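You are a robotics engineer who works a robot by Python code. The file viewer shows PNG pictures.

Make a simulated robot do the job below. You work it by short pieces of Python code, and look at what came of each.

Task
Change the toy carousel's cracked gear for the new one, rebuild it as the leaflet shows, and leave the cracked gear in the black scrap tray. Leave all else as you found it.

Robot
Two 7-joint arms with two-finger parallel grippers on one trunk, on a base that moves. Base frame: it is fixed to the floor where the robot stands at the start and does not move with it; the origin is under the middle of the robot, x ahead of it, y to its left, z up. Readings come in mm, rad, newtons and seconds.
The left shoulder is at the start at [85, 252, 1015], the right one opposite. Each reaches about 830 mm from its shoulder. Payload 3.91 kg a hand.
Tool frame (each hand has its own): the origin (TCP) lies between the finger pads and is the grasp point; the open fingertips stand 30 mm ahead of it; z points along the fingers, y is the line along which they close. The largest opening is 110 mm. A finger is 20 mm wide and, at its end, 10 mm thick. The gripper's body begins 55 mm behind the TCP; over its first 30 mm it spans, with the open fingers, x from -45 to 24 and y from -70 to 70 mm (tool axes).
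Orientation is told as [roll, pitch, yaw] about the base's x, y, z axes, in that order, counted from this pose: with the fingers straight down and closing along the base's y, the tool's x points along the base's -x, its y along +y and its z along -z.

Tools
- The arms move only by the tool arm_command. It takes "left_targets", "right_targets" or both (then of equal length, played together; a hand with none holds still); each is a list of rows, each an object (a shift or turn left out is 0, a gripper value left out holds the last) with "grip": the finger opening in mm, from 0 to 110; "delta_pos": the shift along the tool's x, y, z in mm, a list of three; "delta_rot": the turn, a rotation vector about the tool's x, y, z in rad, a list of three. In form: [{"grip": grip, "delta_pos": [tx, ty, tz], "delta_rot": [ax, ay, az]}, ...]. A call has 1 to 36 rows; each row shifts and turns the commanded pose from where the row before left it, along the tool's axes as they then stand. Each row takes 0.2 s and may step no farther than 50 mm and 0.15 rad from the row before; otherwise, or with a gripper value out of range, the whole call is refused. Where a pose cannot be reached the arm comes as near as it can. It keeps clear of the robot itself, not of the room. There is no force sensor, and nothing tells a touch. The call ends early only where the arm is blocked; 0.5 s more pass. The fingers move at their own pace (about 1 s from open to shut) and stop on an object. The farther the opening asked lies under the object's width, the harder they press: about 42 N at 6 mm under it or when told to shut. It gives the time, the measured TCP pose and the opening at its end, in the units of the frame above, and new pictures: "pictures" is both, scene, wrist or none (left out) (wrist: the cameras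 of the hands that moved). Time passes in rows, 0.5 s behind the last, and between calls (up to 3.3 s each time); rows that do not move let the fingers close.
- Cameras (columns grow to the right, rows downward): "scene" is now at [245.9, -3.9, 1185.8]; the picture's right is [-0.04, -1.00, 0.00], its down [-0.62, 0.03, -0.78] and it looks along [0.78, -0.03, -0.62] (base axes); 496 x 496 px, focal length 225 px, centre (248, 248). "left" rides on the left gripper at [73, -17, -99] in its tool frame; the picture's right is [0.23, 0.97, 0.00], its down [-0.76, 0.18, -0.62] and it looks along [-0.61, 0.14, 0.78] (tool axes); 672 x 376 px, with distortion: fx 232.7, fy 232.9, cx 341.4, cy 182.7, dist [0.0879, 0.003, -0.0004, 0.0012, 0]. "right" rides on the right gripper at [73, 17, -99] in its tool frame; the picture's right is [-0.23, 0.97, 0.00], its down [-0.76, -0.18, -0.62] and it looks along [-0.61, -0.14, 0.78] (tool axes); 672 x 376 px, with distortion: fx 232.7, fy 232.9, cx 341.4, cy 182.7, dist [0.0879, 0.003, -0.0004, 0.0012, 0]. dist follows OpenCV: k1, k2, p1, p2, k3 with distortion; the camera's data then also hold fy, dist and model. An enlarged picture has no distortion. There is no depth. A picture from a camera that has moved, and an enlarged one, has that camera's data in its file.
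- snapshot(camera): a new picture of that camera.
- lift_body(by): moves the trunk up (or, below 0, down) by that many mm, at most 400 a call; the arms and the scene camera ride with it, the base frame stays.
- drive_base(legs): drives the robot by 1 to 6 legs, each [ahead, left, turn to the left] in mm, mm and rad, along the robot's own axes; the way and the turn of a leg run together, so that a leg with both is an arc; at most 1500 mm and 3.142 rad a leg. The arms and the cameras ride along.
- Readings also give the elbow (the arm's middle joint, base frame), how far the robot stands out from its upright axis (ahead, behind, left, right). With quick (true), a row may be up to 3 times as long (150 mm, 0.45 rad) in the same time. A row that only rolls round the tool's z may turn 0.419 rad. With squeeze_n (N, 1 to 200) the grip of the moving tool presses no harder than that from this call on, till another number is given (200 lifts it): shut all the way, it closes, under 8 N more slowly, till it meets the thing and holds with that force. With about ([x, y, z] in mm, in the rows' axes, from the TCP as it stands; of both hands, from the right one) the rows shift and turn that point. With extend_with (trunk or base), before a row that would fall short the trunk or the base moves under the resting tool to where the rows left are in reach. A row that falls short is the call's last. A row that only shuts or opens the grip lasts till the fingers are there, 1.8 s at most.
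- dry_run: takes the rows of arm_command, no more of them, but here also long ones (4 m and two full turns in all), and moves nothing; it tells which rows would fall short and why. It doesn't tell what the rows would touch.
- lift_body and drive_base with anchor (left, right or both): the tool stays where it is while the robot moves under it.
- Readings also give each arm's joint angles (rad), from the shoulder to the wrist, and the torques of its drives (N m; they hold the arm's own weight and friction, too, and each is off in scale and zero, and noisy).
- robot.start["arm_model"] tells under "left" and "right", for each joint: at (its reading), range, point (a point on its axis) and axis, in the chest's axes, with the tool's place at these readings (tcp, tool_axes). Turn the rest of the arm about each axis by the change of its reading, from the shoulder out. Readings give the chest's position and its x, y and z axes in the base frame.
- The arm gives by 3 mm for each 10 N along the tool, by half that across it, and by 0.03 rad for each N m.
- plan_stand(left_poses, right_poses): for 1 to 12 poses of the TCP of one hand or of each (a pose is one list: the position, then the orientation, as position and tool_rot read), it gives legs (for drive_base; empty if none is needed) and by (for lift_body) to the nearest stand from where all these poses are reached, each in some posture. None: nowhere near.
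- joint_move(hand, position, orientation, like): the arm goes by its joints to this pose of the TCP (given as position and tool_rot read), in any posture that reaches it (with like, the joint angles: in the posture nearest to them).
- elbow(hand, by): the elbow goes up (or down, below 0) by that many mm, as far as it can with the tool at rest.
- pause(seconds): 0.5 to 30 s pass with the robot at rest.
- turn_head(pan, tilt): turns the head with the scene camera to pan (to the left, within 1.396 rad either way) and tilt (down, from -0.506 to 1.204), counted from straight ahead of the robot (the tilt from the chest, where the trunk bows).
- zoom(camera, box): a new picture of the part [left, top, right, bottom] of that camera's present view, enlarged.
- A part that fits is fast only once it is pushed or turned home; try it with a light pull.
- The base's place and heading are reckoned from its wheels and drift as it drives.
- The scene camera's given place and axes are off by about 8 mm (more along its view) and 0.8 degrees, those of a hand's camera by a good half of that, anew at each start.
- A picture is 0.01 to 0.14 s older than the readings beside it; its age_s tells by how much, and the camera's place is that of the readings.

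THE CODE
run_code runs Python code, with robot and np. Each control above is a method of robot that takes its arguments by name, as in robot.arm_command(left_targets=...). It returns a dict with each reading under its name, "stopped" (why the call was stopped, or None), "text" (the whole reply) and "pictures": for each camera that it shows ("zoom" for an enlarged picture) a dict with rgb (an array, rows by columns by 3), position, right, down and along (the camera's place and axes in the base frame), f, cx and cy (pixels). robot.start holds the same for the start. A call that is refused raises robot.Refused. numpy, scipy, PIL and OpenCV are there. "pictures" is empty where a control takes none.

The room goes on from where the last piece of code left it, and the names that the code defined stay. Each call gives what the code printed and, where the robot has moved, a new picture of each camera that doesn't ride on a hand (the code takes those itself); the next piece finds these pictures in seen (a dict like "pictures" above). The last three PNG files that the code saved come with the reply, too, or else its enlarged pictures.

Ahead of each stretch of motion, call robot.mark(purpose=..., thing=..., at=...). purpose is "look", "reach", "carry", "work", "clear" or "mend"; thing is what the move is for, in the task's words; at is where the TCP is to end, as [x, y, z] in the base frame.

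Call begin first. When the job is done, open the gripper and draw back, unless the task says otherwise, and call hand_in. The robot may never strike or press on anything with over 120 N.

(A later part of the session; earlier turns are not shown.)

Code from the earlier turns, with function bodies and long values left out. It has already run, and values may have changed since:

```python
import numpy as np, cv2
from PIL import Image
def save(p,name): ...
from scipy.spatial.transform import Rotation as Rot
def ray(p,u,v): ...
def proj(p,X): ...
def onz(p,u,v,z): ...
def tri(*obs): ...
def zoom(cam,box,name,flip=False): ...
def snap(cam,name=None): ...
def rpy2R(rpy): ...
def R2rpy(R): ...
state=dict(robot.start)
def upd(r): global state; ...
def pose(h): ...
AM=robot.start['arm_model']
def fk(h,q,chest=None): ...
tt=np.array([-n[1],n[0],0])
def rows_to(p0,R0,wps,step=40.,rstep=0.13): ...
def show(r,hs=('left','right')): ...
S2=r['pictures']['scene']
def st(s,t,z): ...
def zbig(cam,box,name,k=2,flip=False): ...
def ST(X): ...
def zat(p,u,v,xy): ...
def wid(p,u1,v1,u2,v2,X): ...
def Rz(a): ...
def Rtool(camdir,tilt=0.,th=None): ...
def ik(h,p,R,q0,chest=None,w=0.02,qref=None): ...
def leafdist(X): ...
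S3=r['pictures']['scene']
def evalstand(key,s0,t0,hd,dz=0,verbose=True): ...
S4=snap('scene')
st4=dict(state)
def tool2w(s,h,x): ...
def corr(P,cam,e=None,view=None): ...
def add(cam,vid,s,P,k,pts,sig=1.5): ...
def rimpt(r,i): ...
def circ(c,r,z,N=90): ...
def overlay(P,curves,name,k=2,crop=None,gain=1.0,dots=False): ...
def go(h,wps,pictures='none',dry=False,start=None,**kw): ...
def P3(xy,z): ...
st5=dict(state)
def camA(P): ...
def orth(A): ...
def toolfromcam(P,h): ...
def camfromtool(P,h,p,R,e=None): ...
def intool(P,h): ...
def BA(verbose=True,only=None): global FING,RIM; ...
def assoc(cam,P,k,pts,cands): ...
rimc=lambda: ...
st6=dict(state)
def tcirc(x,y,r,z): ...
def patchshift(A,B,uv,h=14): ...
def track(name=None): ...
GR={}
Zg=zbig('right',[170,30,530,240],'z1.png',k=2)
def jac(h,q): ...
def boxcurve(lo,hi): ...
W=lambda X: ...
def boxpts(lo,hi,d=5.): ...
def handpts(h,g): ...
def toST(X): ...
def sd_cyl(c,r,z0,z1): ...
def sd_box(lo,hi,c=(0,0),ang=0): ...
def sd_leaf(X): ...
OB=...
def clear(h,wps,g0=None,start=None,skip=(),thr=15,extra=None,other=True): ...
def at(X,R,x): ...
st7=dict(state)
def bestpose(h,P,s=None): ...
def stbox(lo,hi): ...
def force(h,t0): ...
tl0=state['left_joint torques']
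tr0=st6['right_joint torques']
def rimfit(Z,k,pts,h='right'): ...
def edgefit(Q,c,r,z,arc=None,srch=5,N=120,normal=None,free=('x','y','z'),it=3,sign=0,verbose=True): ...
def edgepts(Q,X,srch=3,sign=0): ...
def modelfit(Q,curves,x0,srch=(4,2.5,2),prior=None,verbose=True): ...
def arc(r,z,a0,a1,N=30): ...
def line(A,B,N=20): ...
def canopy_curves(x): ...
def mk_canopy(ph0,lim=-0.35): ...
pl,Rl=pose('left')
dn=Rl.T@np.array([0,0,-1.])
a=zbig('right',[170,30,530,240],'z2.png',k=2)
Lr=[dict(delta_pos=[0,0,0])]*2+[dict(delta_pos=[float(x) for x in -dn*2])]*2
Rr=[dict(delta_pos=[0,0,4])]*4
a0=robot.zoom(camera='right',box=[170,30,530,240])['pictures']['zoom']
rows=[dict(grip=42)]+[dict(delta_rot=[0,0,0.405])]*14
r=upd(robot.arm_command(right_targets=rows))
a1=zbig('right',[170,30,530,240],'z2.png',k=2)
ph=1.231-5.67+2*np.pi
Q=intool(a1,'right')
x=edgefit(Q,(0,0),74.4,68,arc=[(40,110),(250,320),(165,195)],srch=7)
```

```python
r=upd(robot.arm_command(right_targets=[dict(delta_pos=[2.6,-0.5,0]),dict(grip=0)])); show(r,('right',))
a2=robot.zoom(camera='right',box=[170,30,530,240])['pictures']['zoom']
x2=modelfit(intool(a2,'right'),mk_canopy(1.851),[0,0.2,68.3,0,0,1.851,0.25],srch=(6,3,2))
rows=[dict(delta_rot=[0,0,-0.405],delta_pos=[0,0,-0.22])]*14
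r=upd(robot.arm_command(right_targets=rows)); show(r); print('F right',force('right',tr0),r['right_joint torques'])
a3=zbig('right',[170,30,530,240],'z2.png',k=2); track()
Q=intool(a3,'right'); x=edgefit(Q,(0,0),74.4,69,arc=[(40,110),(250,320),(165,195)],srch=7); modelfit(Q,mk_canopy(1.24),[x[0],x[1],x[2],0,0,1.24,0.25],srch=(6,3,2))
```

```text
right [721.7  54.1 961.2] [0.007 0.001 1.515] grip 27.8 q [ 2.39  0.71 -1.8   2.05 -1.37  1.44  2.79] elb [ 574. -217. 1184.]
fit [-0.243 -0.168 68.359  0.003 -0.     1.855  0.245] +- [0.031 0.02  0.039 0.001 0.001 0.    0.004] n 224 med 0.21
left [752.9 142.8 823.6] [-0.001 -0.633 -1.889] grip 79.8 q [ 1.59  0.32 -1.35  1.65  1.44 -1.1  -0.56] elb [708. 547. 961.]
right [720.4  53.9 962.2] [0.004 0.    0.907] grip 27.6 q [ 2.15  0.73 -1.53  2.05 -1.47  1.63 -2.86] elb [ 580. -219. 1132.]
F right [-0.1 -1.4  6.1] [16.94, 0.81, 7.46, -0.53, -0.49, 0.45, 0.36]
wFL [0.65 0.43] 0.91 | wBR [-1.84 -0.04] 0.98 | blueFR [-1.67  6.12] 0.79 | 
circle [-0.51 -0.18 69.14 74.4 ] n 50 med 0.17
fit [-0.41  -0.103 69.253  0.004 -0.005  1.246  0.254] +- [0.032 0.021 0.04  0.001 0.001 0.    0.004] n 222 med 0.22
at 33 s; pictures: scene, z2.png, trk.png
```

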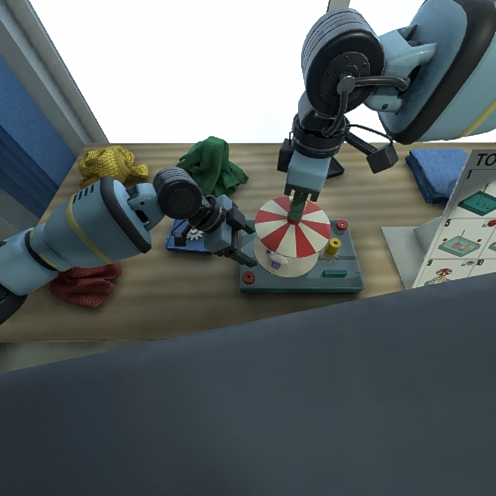

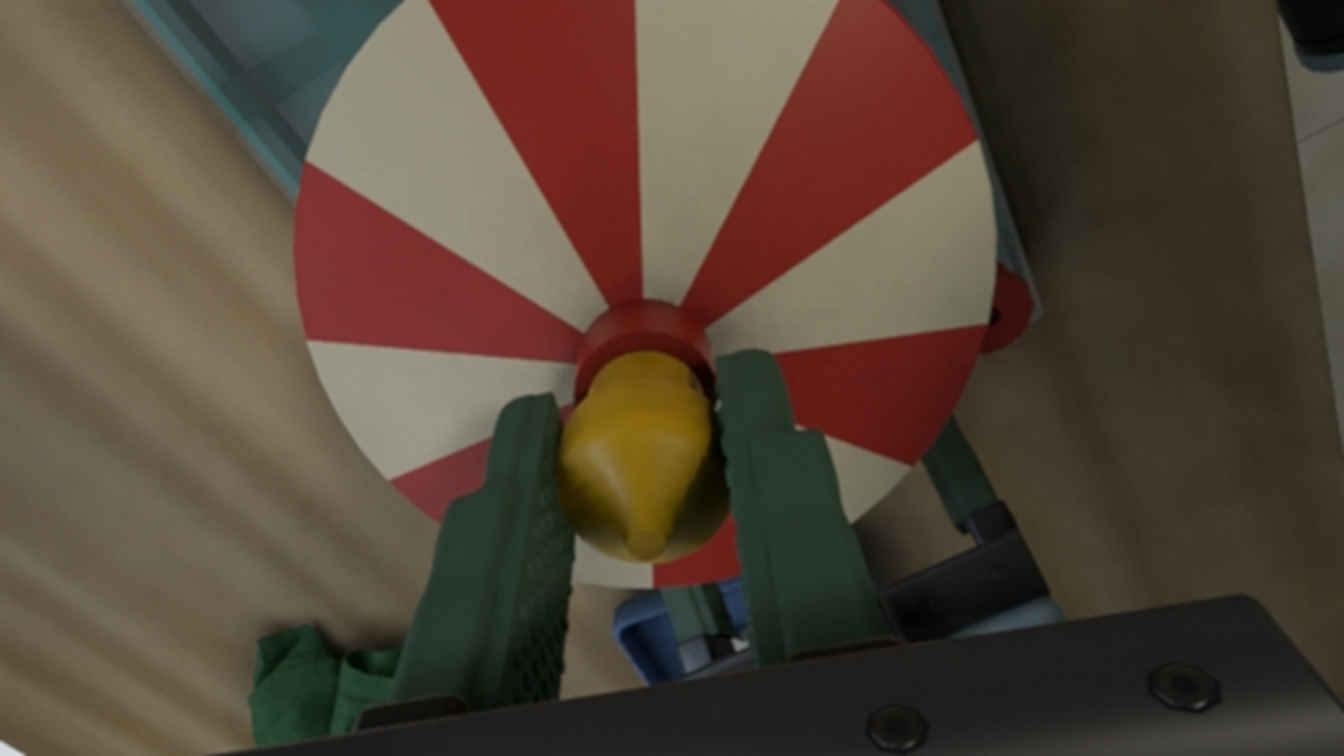

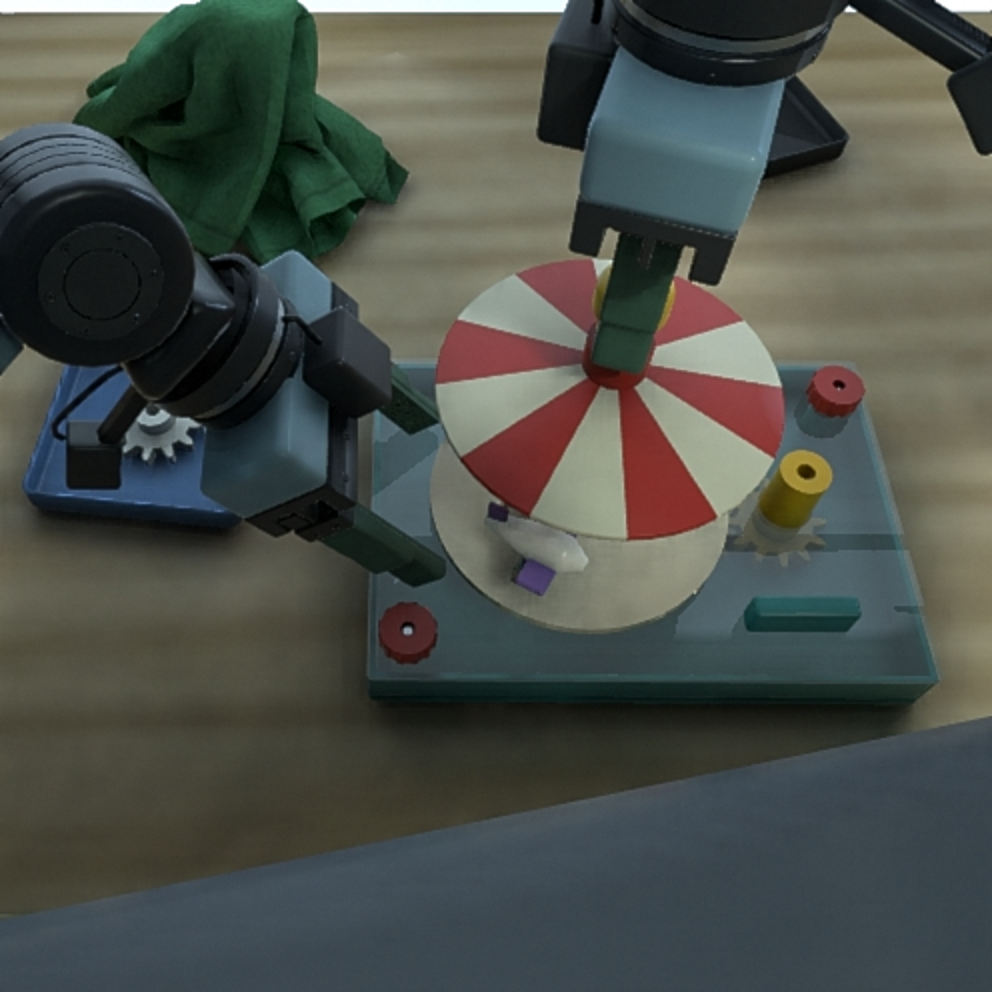

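```python
def canmeas(ph,z0):
    Z_=robot.zoom(camera='right',box=[170,30,530,240])['pictures']['zoom']; Q=intool(Z_,'right')
    x=edgefit(Q,(0,0),74.4,z0,arc=[(40,110),(250,320),(165,195)],srch=9,verbose=False)
    return modelfit(Q,mk_canopy(ph),[x[0],x[1],x[2],0,0,ph,0.25],srch=(6,3,2),verbose=False),Z_
TURN={'finial':1.92+5.67}; zrel=69.25; bias=2.2
for cyc in range(2):
    rows=[dict(grip=42)]+[dict(delta_rot=[0,0,0.41],delta_pos=[0,0,bias/14])]*14
    r=upd(robot.arm_command(right_targets=rows))
    x,_=canmeas(1.92,zrel); print('wound',x.round(2),state['right_joint angles'][6])
    assert abs(x[0])<5 and abs(x[1])<4
    rows=[dict(delta_pos=[float(x[0]+0.3),float(x[1]),0]),dict(grip=0)]+[dict(delta_rot=[0,0,-0.41],delta_pos=[0,0,-4/14])]*14
    r=upd(robot.arm_command(right_targets=rows)); TURN['finial']+=5.74
    y,Z_=canmeas(1.246,x[2]+1); print('stroke',y.round(2),'rise',round(y[2]-x[2],2),'F',force('right',tr0),state['right_position'])
    zrel=y[2]; bias=4-(y[2]-x[2])
    if y[2]-x[2]>1.7: print('free?'); break
Image.fromarray(Z_['rgb']).resize((1344,756),Image.BICUBIC).save('z2.png'); track(); print(TURN)
```

```text
wound [-0.43  0.22 68.09 -0.   -0.01  1.96  0.23] 2.864
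stroke [-0.54  0.05 69.38  0.   -0.01  1.24  0.26] rise 1.3 F [2.1 2.1 6. ] [720.5, 53.4, 962.4]
wound [ 0.12 -0.48 68.91  0.   -0.    2.    0.31] 2.859
stroke [-0.79  0.08 70.4   0.   -0.01  1.24  0.26] rise 1.49 F [ 2.  -3.7  6.7] [720.2, 54.0, 963.9]
wFL [0.88 0.64] 0.91 | wBR [-1.62 -0.15] 0.98 | blueFR [-1.22  6.28] 0.8 | 
{'finial': 19.07}
at 48 s; pictures: scene, z2.png, trk.png
```

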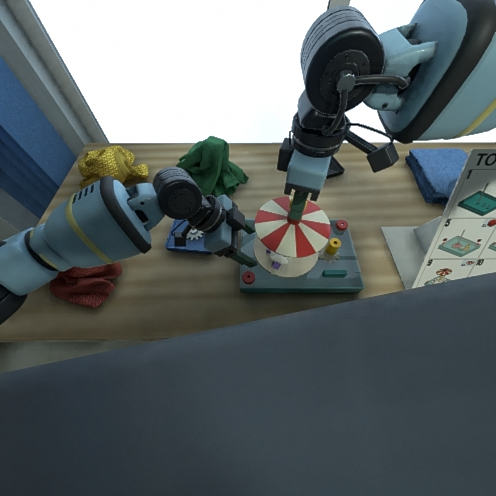

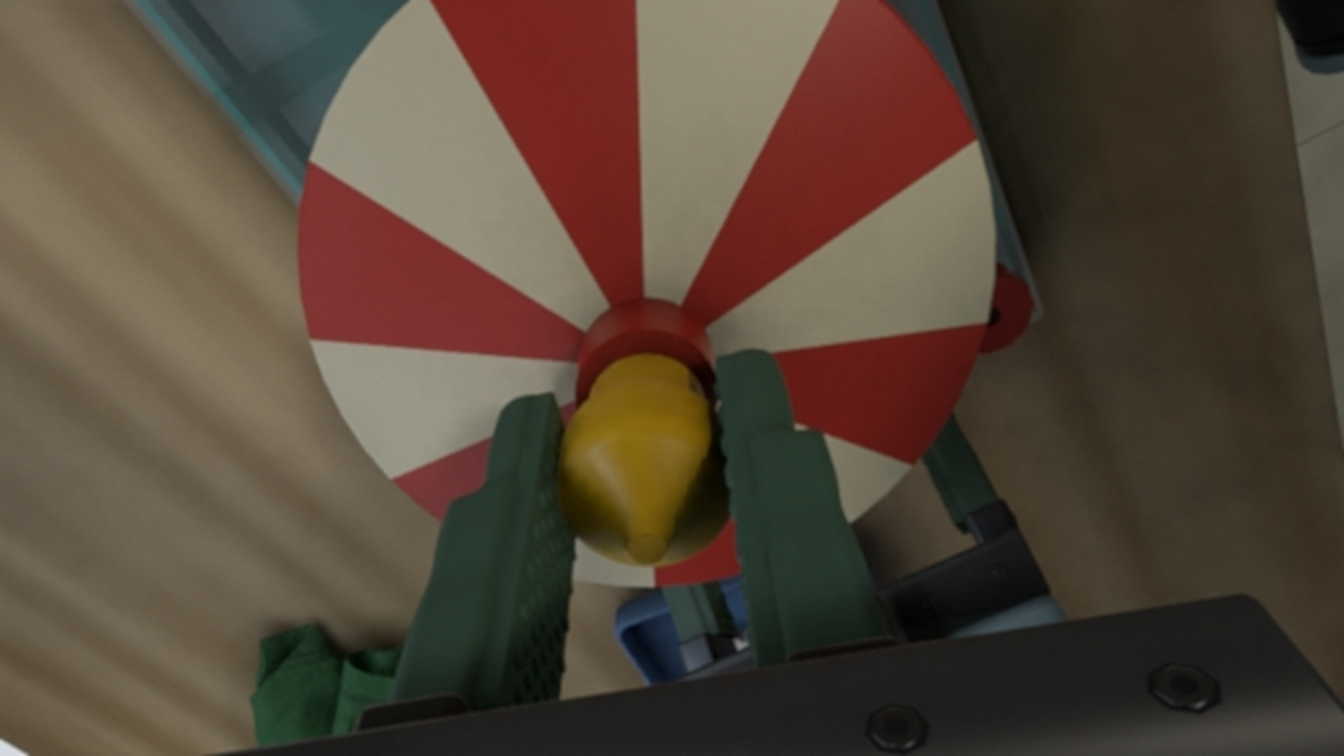

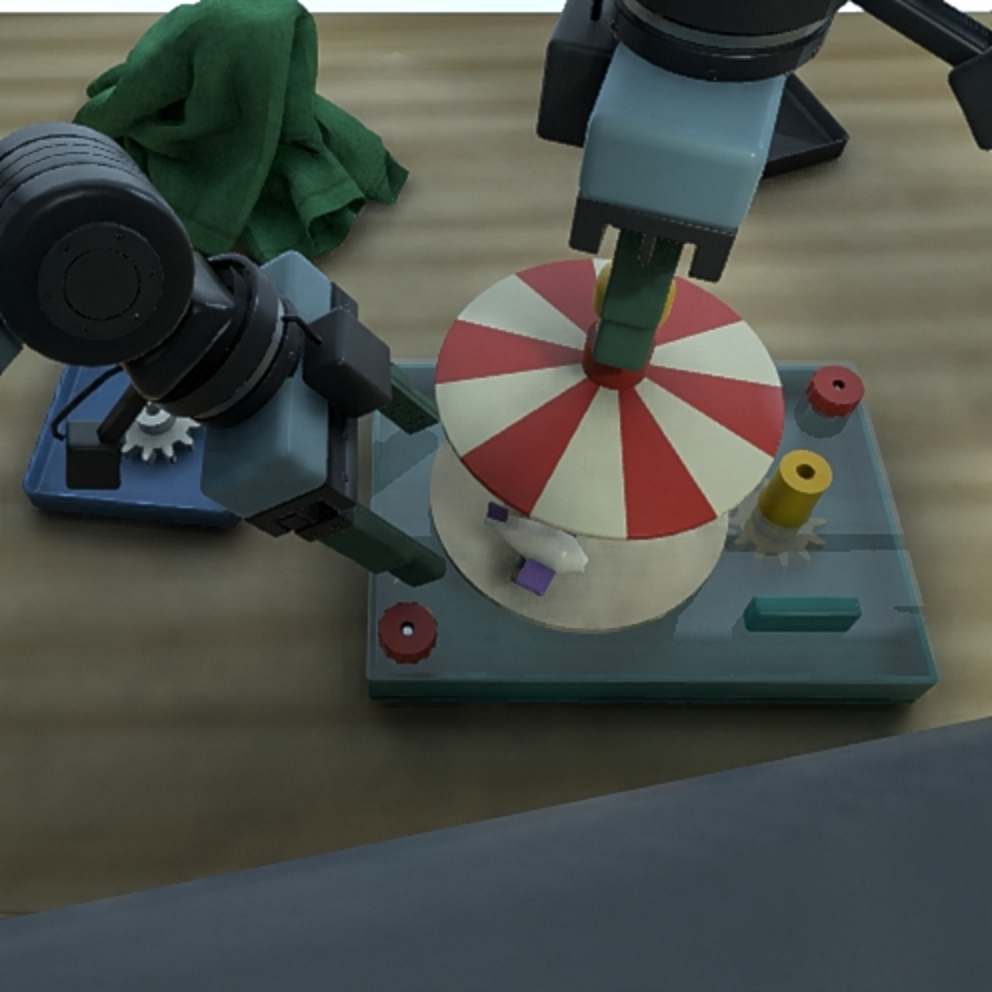

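```python
r=upd(robot.arm_command(right_targets=[dict(delta_pos=[0,0,-3.5])]))
y2,Z_=canmeas(1.246,y[2]+1); print(y2.round(2),'rise',round(y2[2]-y[2],2),'F',force('right',tr0),state['right_position'])
Zx=zbig('scene',[275,180,325,230],'z1.png')
```

```text
[-0.84  0.06 70.41  0.   -0.01  1.25  0.25] rise 0.01 F [-1.2 -4.3 17. ] [720.2, 54.0, 964.0]
at 49 s; pictures: scene, z1.png
```

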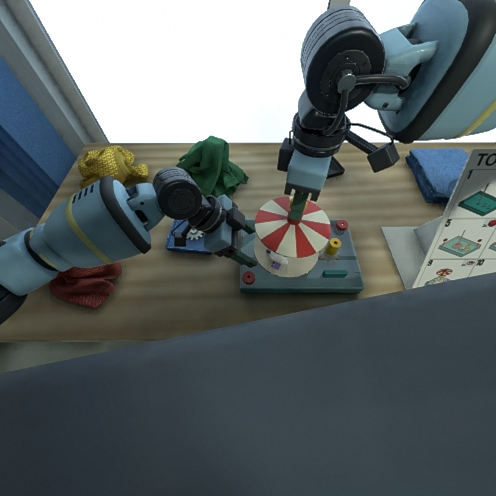

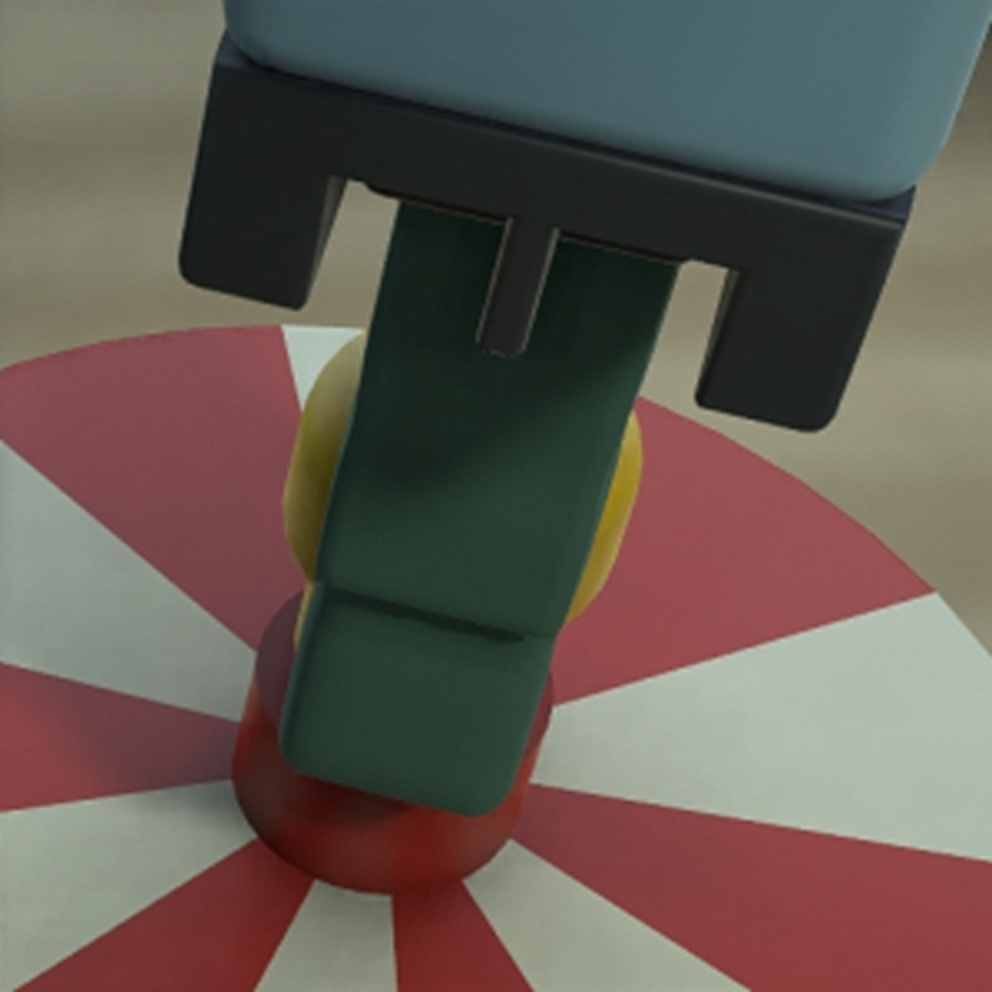

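```python
bias=5.5; zrel=y2[2]
for cyc in range(3):
    rows=[dict(grip=42,delta_pos=[0,0,bias])]+[dict(delta_rot=[0,0,0.41])]*14
    r=upd(robot.arm_command(right_targets=rows))
    x,_=canmeas(1.79,zrel); print('wound',x.round(2),state['right_joint angles'][6])
    assert abs(x[0])<5 and abs(x[1])<4
    rows=[dict(delta_pos=[float(x[0]+0.4),float(x[1]),0],grip=0),dict(grip=0)]+[dict(delta_rot=[0,0,-0.41],delta_pos=[0,0,-4.5/14])]*14
    r=upd(robot.arm_command(right_targets=rows)); TURN['finial']+=5.74
    y,Z_=canmeas(1.246,x[2]+1); print('stroke',y.round(2),'rise',round(y[2]-x[2],2),'F',force('right',tr0),state['right_position'])
    zrel=y[2]; bias=4.5-(y[2]-x[2])-0.3
    if y[2]-x[2]>1.7: print('free?'); break
Image.fromarray(Z_['rgb']).resize((1344,756),Image.BICUBIC).save('z2.png'); track(); print(TURN)
```

```text
wound [ 0.24  0.27 71.74  0.   -0.    1.79  0.25] 2.857
stroke [-0.27  0.03 72.52  0.   -0.01  1.25  0.26] rise 0.77 F [-0.4 -2.1  7.6] [721.0, 54.6, 966.0]
wound [-1.25 -0.03 72.3  -0.   -0.    1.78  0.25] 2.861
stroke [ 0.14  0.72 76.06  0.   -0.01  1.25  0.26] rise 3.75 F [-1.6 -0.  -0.3] [721.0, 54.3, 970.0]
free?
wFL [0.83 0.54] 0.91 | wBR [-1.28 -1.45] 0.99 | blueFR [-1.09  6.25] 0.79 | 
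{'finial': 30.550000000000004}
at 63 s; pictures: scene, z2.png, trk.png
```

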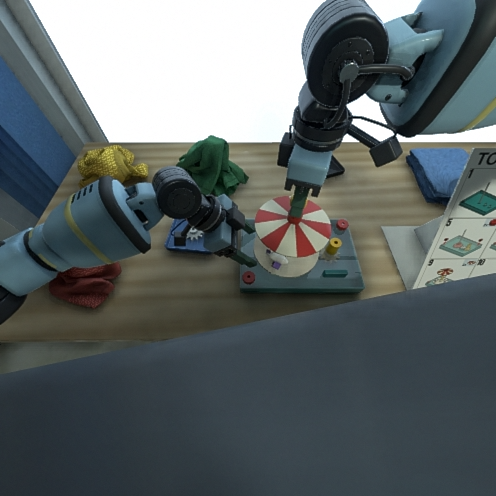

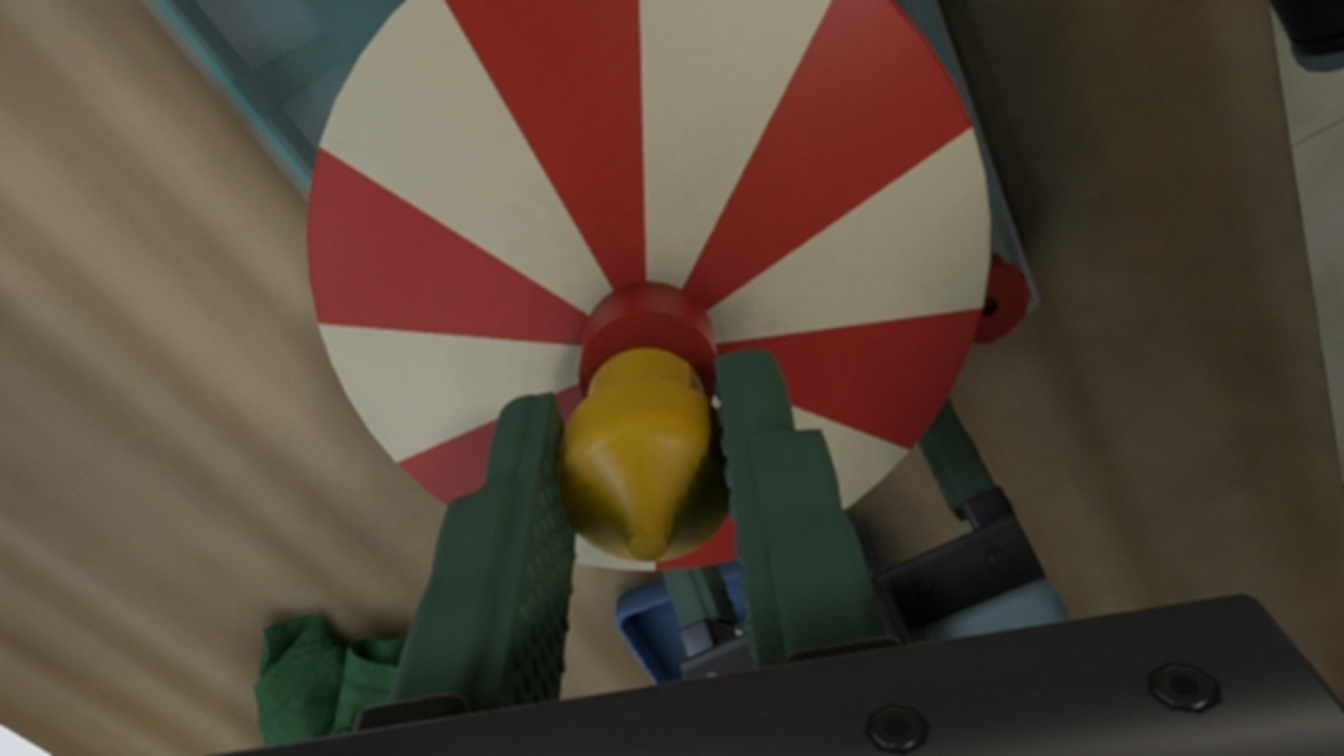

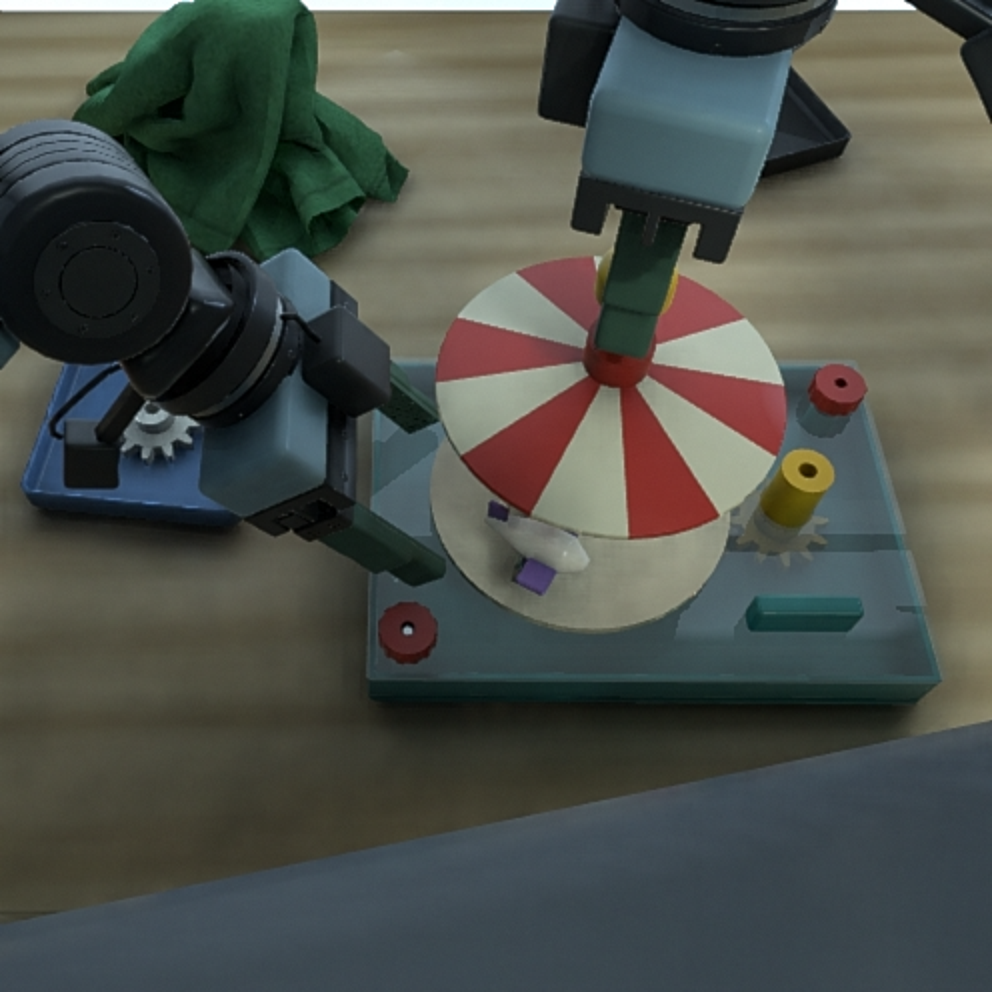

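```python
Sc=corr(S4,'scene')
for nm,(u,v,z) in dict(foot1=(381,227,764),foot2=(405,285,764),leafTL=(474,148,1032),blk1=(295,155,777),blk2=(326,149,777),blk3=(345,171,777),blk4=(311,180,777),green=(248,181,765),green2=(222,198,765),towel=(430,200,765)).items(): print(nm,ST(onz(Sc,u,v,z)))
GR['finial']['pic2']=Z_; p,R=bestpose('right',Z_); GR['finial']['free']=(p,R); print(p,R2rpy(R))
FINP=st(815,150,0)[:2]
def cylpts(r,z0,z1,x=0,y=0): return np.vstack([circ((x,y),r,z,24) for z in np.linspace(z0,z1,5)])
wp=[dict(p=p+[0,0,10],n=1),dict(p=p+[0,0,26],n=1),dict(p=st(715,235,995),R=Rtool(236),n=2),dict(p=st(775,180,955),R=Rtool(220),n=3),dict(p=st(810,154,875),R=Rtool(205),n=3),dict(p=P3(FINP,822),R=Rtool(200),n=2)]
clear('right',wp,start=(p,R),extra=cylpts(15,-6,37),skip=('shaft','canhub'))
go('right',wp,start=(p,R),dry=True)
```

```text
foot1 [752.4  10.7 764. ]
foot2 [587.6   9.1 764. ]
leafTL [ 703.2   19.8 1032. ]
blk1 [1037.9  207.3  777. ]
blk2 [1068.1   99.6  777. ]
blk3 [958.6  62.2 777. ]
blk4 [920.  173.9 777. ]
green [931.4 362.7 765. ]
green2 [861.8 439.1 765. ]
towel [ 846.2 -161.8  765. ]
[720.657  53.848 969.716] [0.001 0.007 0.905]
12 rows; close: {}
DRY 12 every row is in reach
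at 63 s; pictures: scene
```

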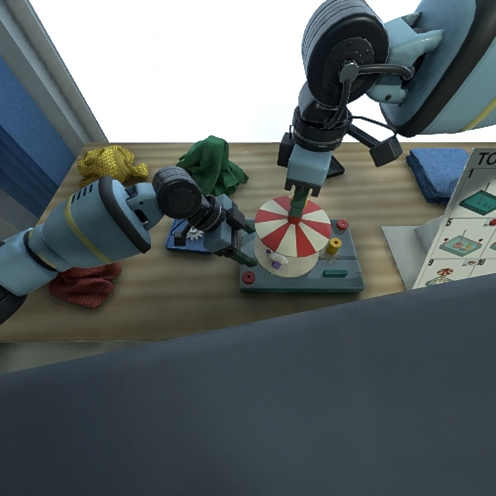

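```python
def chestof(s): return (np.array(s['chest position']),orth(np.array(s['chest axes']).T))
def simrows(h,q,rows,chest=None,kn=0.,sub=2,W=None,qn=None):
    q=np.array(q,float); p,R,_,_=fk(h,q,chest); rng=np.array(AM[h]['range']); mid=rng.mean(1) if qn is None else qn; half=(rng[:,1]-rng[:,0])/2; out=[]
    W=np.ones(7) if W is None else W
    for row in rows:
        dp=R@np.array(row.get('delta_pos',[0,0,0.])); rv=np.array(row.get('delta_rot',[0,0,0.]))
        for k in range(1,sub+1):
            pt=p+dp*k/sub; Rt=R@Rot.from_rotvec(rv*k/sub).as_matrix()
            for it in range(3):
                P,Rq,pts,ax=fk(h,q,chest); J=np.vstack([np.cross(ax,(P-pts)/1000).T,ax.T])*W
                e=np.r_[(pt-P)/1000,Rot.from_matrix(Rt@Rq.T).as_rotvec()]; Ji=np.linalg.pinv(J)
                dq=Ji@e
                if it==0 and kn: dq+=(np.eye(7)-Ji@J)@(kn*(mid-q)/half**2)
                q=np.clip(q+W*dq,rng[:,0],rng[:,1])
        p,R=pt,Rt; out.append(q.copy())
    return out
def rowsbetween(h,s0,s1,N):
    return rows_to(np.array(s0[h+'_position']),rpy2R(s0[h+'_tool_rot']),[dict(p=s1[h+'_position'],R=rpy2R(s1[h+'_tool_rot']),n=N)])[0]
tests=[('right',robot.start['right_joint angles'],[dict(delta_pos=[-5.2,32.5,-2.1])]*4,[2.506,0.239,-1.372,1.716,-1.21,1.789,-1.593],chestof(robot.start)),
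 ('right',st4['right_joint angles'],rowsbetween('right',st4,st5,7),st5['right_joint angles'],chestof(st4)),
 ('right',st5['right_joint angles'],rowsbetween('right',st5,st6,3),st6['right_joint angles'],chestof(st4)),
 ('left',st4['left_joint angles'],rowsbetween('left',st4,st7,15),st7['left_joint angles'],chestof(st4)),
 ('right',[2.17,0.72,-1.54,2.05,-1.46,1.63,-2.85],[dict(delta_rot=[0,0,.405])]*14,[2.39,0.7,-1.8,2.05,-1.37,1.44,2.8],chestof(st4))]
for kn in(0,0.05,0.2):
    print('kn',kn)
    for h,q0,rows,q1,ch in tests:
        q=simrows(h,q0,rows,ch,kn)[-1]; print('  ',(q-np.array(q1)).round(2),'elbow err',(fk(h,q,ch)[2][3]-fk(h,q1,ch)[2][3]).round())
```

```text
kn 0
   [-0.18 -0.04  0.2   0.01 -0.13  0.17  0.06] elbow err [ 15.  13. -50.]
   [-0.26 -0.03  0.31 -0.   -0.11  0.21  0.04] elbow err [ 15.   6. -60.]
   [-0.   -0.    0.01  0.   -0.    0.    0.01] elbow err [ 1.  1. -1.]
   [-0.08 -0.02  0.1  -0.   -0.06 -0.08 -0.01] elbow err [ -9.  -5. -21.]
   [-0.01  0.    0.01 -0.    0.    0.02 -0.01] elbow err [-1. -1. -2.]
kn 0.05
   [-0.16 -0.04  0.18  0.01 -0.12  0.16  0.05] elbow err [ 14.  11. -47.]
   [-0.23 -0.03  0.28 -0.   -0.1   0.19  0.04] elbow err [ 13.   4. -53.]
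   [-0.03 -0.    0.03  0.   -0.01  0.02  0.01] elbow err [ 1.  0. -6.]
   [-0.08 -0.02  0.1  -0.   -0.07 -0.09 -0.01] elbow err [ -9.  -6. -21.]
   [-0.13  0.02  0.15 -0.   -0.05  0.11  0.01] elbow err [  3.  -5. -30.]
kn 0.2
   [-0.13 -0.03  0.15  0.01 -0.1   0.13  0.04] elbow err [ 12.   8. -38.]
   [-0.19 -0.02  0.22 -0.   -0.08  0.15  0.03] elbow err [ 11.   2. -43.]
   [-0.08 -0.    0.1   0.   -0.03  0.07  0.01] elbow err [  3.   0. -19.]
   [-0.09 -0.03  0.11 -0.   -0.07 -0.1  -0.02] elbow err [-10.  -6. -23.]
   [-0.31  0.01  0.37  0.   -0.13  0.26  0.03] elbow err [  8.  -5. -73.]
at 63 s; pictures: none, as the robot has not moved
```

```python
def sd_leaf(X):
    a=np.array([553,762.]); b=np.array([705,1035.]); p=X[:,[0,2]]; k=np.clip((p-a)@(b-a)/((b-a)@(b-a)),0,1)
    return np.hypot(np.linalg.norm(p-a-k[:,None]*(b-a),axis=1),np.maximum(0,X[:,1]-20))
OB['leaf']=sd_leaf
def armpts(h,q):
    P,R,pts,_=fk(h,q); return np.vstack([np.linspace(pts[1],pts[3],12),np.linspace(pts[3],pts[5],14)])
def armclear(h,wps,start=None,q=None,names=('leaf','shaft'),rows=None):
    p,R=pose(h) if start is None else start
    if rows is None: rows,_,_=rows_to(p,R,wps)
    qs=simrows(h,state[h+'_joint angles'] if q is None else q,rows); rng=np.array(AM[h]['range'])
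    o='left' if h=='right' else 'right'; O=armpts(o,state[o+'_joint angles'])
    d={nm:min((round(float(OB[nm](toST(armpts(h,x))).min())-60),i) for i,x in enumerate(qs)) for nm in names if nm in OB}
    d[o]=min((round(float(np.linalg.norm(armpts(h,x)[:,None]-O[None],axis=2).min())-120),i) for i,x in enumerate(qs))
    m=np.array([np.minimum(x-rng[:,0],rng[:,1]-x) for x in qs]).min(0)
    print('arm clear',d,'min joint margins',m.round(2),'end q',qs[-1].round(2),'elb',ST(fk(h,qs[-1])[2][3]).round()); return qs[-1]
def swivel(h,q,dz):
    q=np.array(q,float); p,R,pts,_=fk(h,q); z1=pts[3][2]+dz
    for k in range(200):
        P,Rq,pts,ax=fk(h,q); J=np.vstack([np.cross(ax,(P-pts)/1000).T,ax.T]); N=np.linalg.svd(J)[2][-1]
        g=np.cross(ax[:3],pts[3]-pts[:3])[:,2]@N[:3]; e=z1-pts[3][2]
        if abs(e)<0.5: break
        q+=N*np.clip(e/g,-0.03,0.03)+np.linalg.pinv(J)@np.r_[(p-P)/1000,Rot.from_matrix(R@Rq.T).as_rotvec()]
    return q
for dz in(0,60,100,140):
    q=swivel('right',state['right_joint angles'],dz); print('dz',dz,q.round(2))
    q1=armclear('right',wp,start=(p,R),q=q)
    q2=armclear('right',[dict(p=st(730,136,830),R=Rtool(200))],start=(P3(FINP,822),Rtool(200)),q=q1)
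    q3=armclear('right',[dict(p=st(860,280,830),R=Rtool(150))],start=(P3(FINP,822),Rtool(200)),q=q1)
    q4=armclear('right',[dict(p=st(985,135,805),R=Rtool(190,20))],start=(P3(FINP,822),Rtool(200)),q=q1)
```

```text
dz 0 [ 2.18  0.72 -1.52  2.04 -1.45  1.64 -2.86]
arm clear {'leaf': (-41, 11), 'shaft': (144, 11), 'left': (163, 0)} min joint margins [0.74 1.12 0.91 0.48 1.21 0.32 0.14] end q [ 1.94  0.85 -1.65  1.52 -1.65  1.38 -2.62] elb [ 598.  -62. 1071.]
arm clear {'leaf': (-35, 0), 'shaft': (111, 2), 'left': (238, 2)} min joint margins [1.02 1.32 0.9  0.61 1.16 0.62 0.45] end q [ 1.95  1.04 -1.67  1.91 -1.71  1.39 -2.43] elb [ 557. -113. 1078.]
arm clear {'leaf': (-34, 0), 'shaft': (104, 6), 'left': (164, 6)} min joint margins [1.02 0.85 0.92 1.03 1.21 0.58 0.52] end q [ 1.95  0.45 -1.61  1.15 -1.64  1.43 -1.72] elb [ 646.   62. 1065.]
arm clear {'leaf': (-50, 2), 'shaft': (160, 0), 'left': (262, 0)} min joint margins [1.03 0.95 0.92 0.76 1.14 0.69 0.15] end q [ 1.88  0.55 -1.57  0.79 -1.72  1.03 -2.85] elb [ 635.   26. 1046.]
dz 60 [ 2.44  0.7  -1.83  2.04 -1.33  1.44 -2.89]
arm clear {'leaf': (-20, 11), 'shaft': (144, 11), 'left': (163, 0)} min joint margins [0.49 1.1  0.56 0.48 1.38 0.51 0.09] end q [ 2.17  0.8  -2.    1.52 -1.48  1.21 -2.62] elb [ 607.  -51. 1118.]
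arm clear {'leaf': (-21, 0), 'shaft': (111, 2), 'left': (238, 2)} min joint margins [0.72 1.27 0.51 0.61 1.26 0.79 0.46] end q [ 2.25  1.   -2.05  1.91 -1.6   1.22 -2.41] elb [ 567. -104. 1127.]
arm clear {'leaf': (-11, 0), 'shaft': (114, 6), 'left': (164, 6)} min joint margins [0.8  0.81 0.57 1.03 1.39 0.76 0.52] end q [ 2.13  0.41 -1.97  1.15 -1.37  1.25 -1.74] elb [ 651.   72. 1111.]
arm clear {'leaf': (-27, 2), 'shaft': (161, 0), 'left': (262, 0)} min joint margins [0.82 0.94 0.57 0.76 1.36 0.86 0.15] end q [ 1.99  0.54 -1.89  0.79 -1.46  0.92 -2.85] elb [ 640.   31. 1071.]
dz 100 [ 2.6   0.65 -2.03  2.04 -1.25  1.29 -2.94]
arm clear {'leaf': (-2, 11), 'shaft': (144, 11), 'left': (163, 0)} min joint margins [0.32 1.06 0.33 0.48 1.51 0.64 0.05] end q [ 2.31  0.74 -2.23  1.52 -1.35  1.08 -2.64] elb [ 612.  -37. 1149.]
arm clear {'leaf': (-5, 0), 'shaft': (111, 2), 'left': (238, 2)} min joint margins [0.53 1.2  0.25 0.61 1.36 0.93 0.44] end q [ 2.44  0.92 -2.32  1.91 -1.5   1.07 -2.42] elb [ 575.  -88. 1165.]
arm clear {'leaf': (10, 0), 'shaft': (119, 6), 'left': (164, 6)} min joint margins [0.66 0.75 0.34 1.03 1.53 0.88 0.5 ] end q [ 2.24  0.35 -2.19  1.15 -1.17  1.13 -1.78] elb [ 651.   87. 1140.]
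arm clear {'leaf': (-13, 4), 'shaft': (162, 0), 'left': (262, 0)} min joint margins [0.69 0.91 0.35 0.76 1.51 0.97 0.13] end q [ 2.06  0.51 -2.09  0.79 -1.29  0.85 -2.87] elb [ 643.   38. 1087.]
dz 140 [ 2.76  0.58 -2.22  2.04 -1.14  1.15 -3.  ]
arm clear {'leaf': (17, 11), 'shaft': (144, 11), 'left': (163, 0)} min joint margins [0.18 0.98 0.13 0.48 1.66 0.77 0.  ] end q [ 2.42  0.66 -2.44  1.52 -1.2   0.96 -2.68] elb [ 616.  -18. 1178.]
arm clear {'leaf': (11, 1), 'shaft': (111, 2), 'left': (238, 2)} min joint margins [0.37 1.11 0.   0.61 1.48 1.07 0.4 ] end q [ 2.6   0.8  -2.56  1.91 -1.38  0.9  -2.44] elb [ 583.  -61. 1206.]
arm clear {'leaf': (28, 0), 'shaft': (121, 6), 'left': (164, 6)} min joint margins [0.55 0.68 0.14 1.03 1.69 0.98 0.45] end q [ 2.33  0.28 -2.41  1.15 -0.96  1.02 -1.84] elb [ 649.  107. 1165.]
arm clear {'leaf': (-2, 4), 'shaft': (162, 0), 'left': (262, 0)} min joint margins [0.59 0.88 0.15 0.76 1.66 1.09 0.1 ] end q [ 2.12  0.47 -2.27  0.79 -1.12  0.79 -2.9 ] elb [ 646.   46. 1099.]
at 63 s; pictures: none, as the robot has not moved
```

```python
def ringsalong(h,q,A,B,frs,r):
    d=(B-A)/np.linalg.norm(B-A); u_=np.cross(d,[0,0,1.]); u_/=np.linalg.norm(u_); v_=np.cross(d,u_); a_=np.linspace(0,2*np.pi,50)
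    return [A+(B-A)*f_+r*(np.outer(np.cos(a_),u_)+np.outer(np.sin(a_),v_)) for f_ in frs]
Za=robot.zoom(camera='scene',box=[0,110,240,350])['pictures']['zoom']
pts=fk('left',state['left_joint angles'])[2]
overlay(corr(Za,'scene'),ringsalong('left',None,pts[3],pts[5],[0.2,0.4,0.6,0.75,0.9,1.0],50),'z1.png',k=2)
s2=dict(q=[2.505,0.243,-1.372,1.719,-1.211,1.787,-1.593],ch=(np.array([69.,0,1026.1]),np.array([[0.8193,0,-0.5734],[0,1,0],[0.5734,0,0.8193]]).T))
pts=fk('right',s2['q'],s2['ch'])[2]
overlay(corr(S2,'scene'),ringsalong('right',None,pts[3],pts[5],[0,0.2,0.4,0.6,0.75,0.9],50),'z2.png',k=2)
Zb=zbig('scene',[370,120,496,300],'z3.png',k=2)
```

```text
at 63 s; pictures: z1.png, z2.png, z3.png
```

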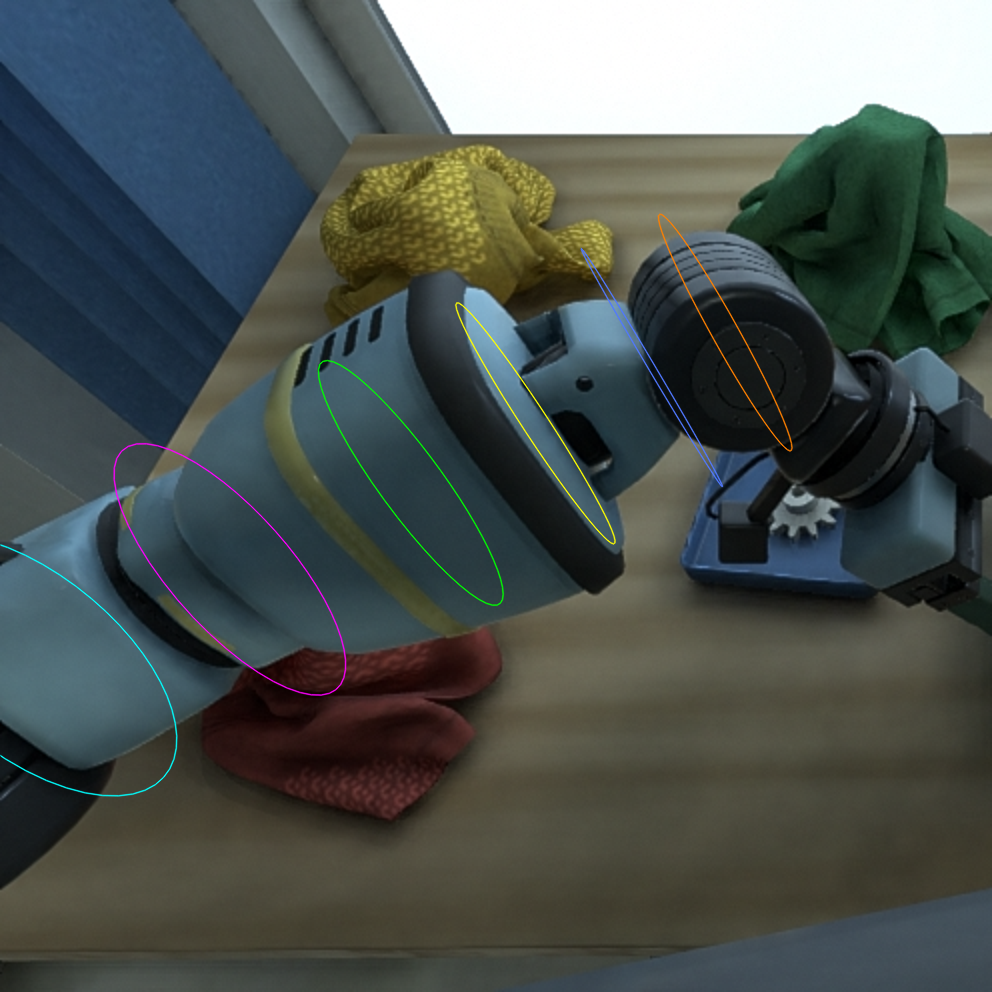

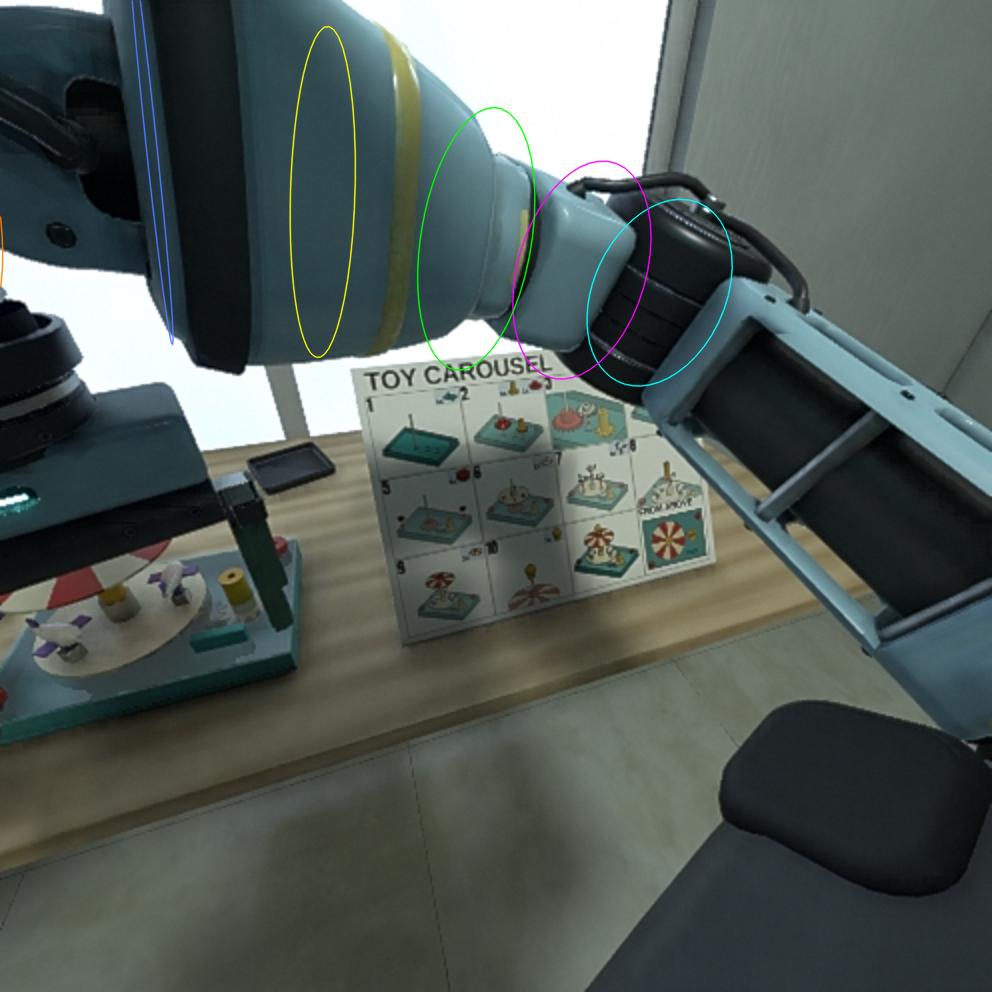

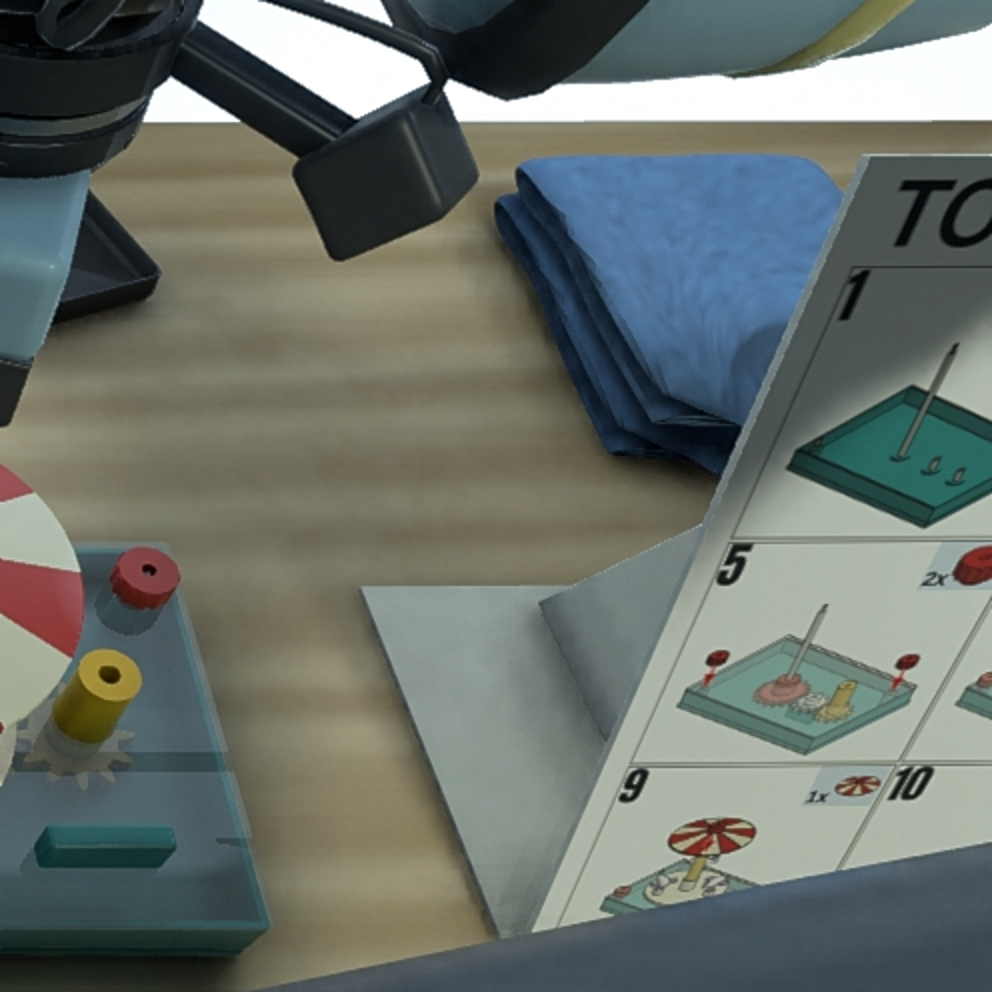

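```python
Xc=tri((corr(Zb,'scene'),863/2,155/2),(corr(S2,'scene'),176,184.5),(corr(S3,'scene'),296,89.5)); print(Xc,ST(Xc[0]))
o,d=ray(corr(Zb,'scene'),863/2,155/2); print(ST(o+d*(9.5-o@tt)/(d@tt)))
def sd_leaf(X):
    a=np.array([558,762.]); b=np.array([712,1028.]); p=X[:,[0,2]]; k=np.clip((p-a)@(b-a)/((b-a)@(b-a)),0,1)
    return np.hypot(np.linalg.norm(p-a-k[:,None]*(b-a),axis=1),np.maximum(0,X[:,1]-11))
OB['leaf']=sd_leaf
FR=np.linspace(0,1,21); RAD=np.r_[np.full(12,52.),np.interp(FR,[0,.2,.4,.5,.7,.78,.85,1],[55,46,46,58,68,68,46,45])]
def armpts(h,q,chest=None):
    P,R,pts,_=fk(h,q,chest); return np.vstack([np.linspace(pts[1],pts[3],12),np.linspace(pts[3],pts[5],21)])
def armclear(h,wps,start=None,q=None,names=('leaf','shaft'),rows=None,chest=None,verbose=True):
    p,R=pose(h) if start is None else start
    if rows is None: rows,_,_=rows_to(p,R,wps)
    qs=simrows(h,state[h+'_joint angles'] if q is None else q,rows,chest); rng=np.array(AM[h]['range'])
    o='left' if h=='right' else 'right'; O=armpts(o,state[o+'_joint angles'])
    d={nm:min((round(float((OB[nm](toST(armpts(h,x,chest)))-RAD).min())),i) for i,x in enumerate(qs)) for nm in names if nm in OB}
    d[o]=min((round(float((np.linalg.norm(armpts(h,x,chest)[:,None]-O[None],axis=2)-RAD[:,None]-RAD[None]).min())),i) for i,x in enumerate(qs))
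    m=np.array([np.minimum(x-rng[:,0],rng[:,1]-x) for x in qs]).min(0)
    if verbose: print('arm clear',d,'min joint margins',m.round(2),'end q',qs[-1].round(2),'elb',ST(fk(h,qs[-1],chest)[2][3]).round())
    return qs[-1]
def chestvar(ds=0,dt=0,dh=0,lift=0):
    c,C=chestof(state); b=P3(state['robot x, y, heading'],0); hd=np.arctan2(-C[0,1],C[1,1]); A=Rz(hd)
    cl=A.T@(c-b)+np.array([-0.2*lift,0,0.925*lift]); Cl=Rot.from_euler('y',-np.radians(0.063*lift)).as_matrix()@A.T@C
    A2=Rz(hd+np.radians(dh)); return b+st(ds,dt,0)+A2@cl,A2@Cl
def best(h,X,R,chest,j7):
    """over the elbow swivel: best leaflet clearance with joint margins of at least 0.15"""
    q0=np.array(state[h+'_joint angles']); q0[6]=j7; q,e,er,m,el=ik(h,X,R,q0,chest); rng=np.array(AM[h]['range'])
    if e>1.5: return (-99,0,0)
    out=[]; Np=None
    for sgn in(1,-1):
        x=q.copy(); Np=None
        for k in range(40):
            P,Rq,pts,ax=fk(h,x,chest); J=np.vstack([np.cross(ax,(P-pts)/1000).T,ax.T]); N=np.linalg.svd(J)[2][-1]
            N=N*np.sign(N@Np) if Np is not None else N*sgn; Np=N
            m=np.minimum(x-rng[:,0],rng[:,1]-x)[:6].min()
            if m>0.15: out.append((round(float((sd_leaf(toST(armpts(h,x,chest)))-RAD).min())),round(float(m),2),round(float(pts[3][2]))))
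            x=x+0.06*N+np.linalg.pinv(J)@np.r_[(X-P)/1000,Rot.from_matrix(R@Rq.T).as_rotvec()]
    return max(out) if out else (-98,0,0)
RP={'nutR':(st(730,136,828),Rtool(100),0),'gear':(st(665,205,812),Rtool(280,12),2.5),'black':(st(975,140,800),Rtool(20,-25),0),'park':(st(850,285,820),Rtool(100),0),'blue':(st(738,500,805),Rtool(280,12),2.5)}
for v in[(0,0,0,0),(0,0,0,70),(0,0,0,130),(0,60,0,0),(0,60,0,70),(20,60,0,70),(20,100,0,70)]:
    ch=chestvar(*v); print(v,{k:best('right',X,R,ch,j) for k,(X,R,j) in RP.items()})
```

```text
(array([ 681.6, -219.3, 1021.1]), [0.2, 1.0, 0.7]) [ 716.     5.8 1021.1]
[ 712.9    9.5 1023.1]
(0, 0, 0, 0) {'nutR': (8, 0.16, 1178), 'gear': (38, 0.18, 1167), 'black': (21, 0.16, 925), 'park': (118, 0.17, 1162), 'blue': (221, 0.16, 1166)}
(0, 0, 0, 70) {'nutR': (16, 0.18, 1206), 'gear': (49, 0.17, 904), 'black': (39, 0.17, 1003), 'park': (140, 0.17, 1173), 'blue': (232, 0.16, 1168)}
(0, 0, 0, 130) {'nutR': (27, 0.16, 959), 'gear': (75, 0.15, 920), 'black': (-99, 0, 0), 'park': (160, 0.16, 1172), 'blue': (247, 0.18, 1162)}
(0, 60, 0, 0) {'nutR': (14, 0.19, 1158), 'gear': (47, 0.17, 1151), 'black': (54, 0.17, 928), 'park': (129, 0.17, 1166), 'blue': (232, 0.15, 1182)}
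(0, 60, 0, 70) {'nutR': (23, 0.18, 1200), 'gear': (62, 0.16, 907), 'black': (61, 0.18, 1008), 'park': (153, 0.16, 1181), 'blue': (239, 0.18, 1184)}
(20, 60, 0, 70) {'nutR': (18, 0.19, 1197), 'gear': (58, 0.17, 908), 'black': (59, 0.16, 977), 'park': (148, 0.16, 1191), 'blue': (236, 0.17, 1192)}
(20, 100, 0, 70) {'nutR': (25, 0.18, 1192), 'gear': (68, 0.17, 912), 'black': (70, 0.18, 985), 'park': (156, 0.15, 1193), 'blue': (241, 0.17, 1197)}
at 63 s; pictures: none, as the robot has not moved
```

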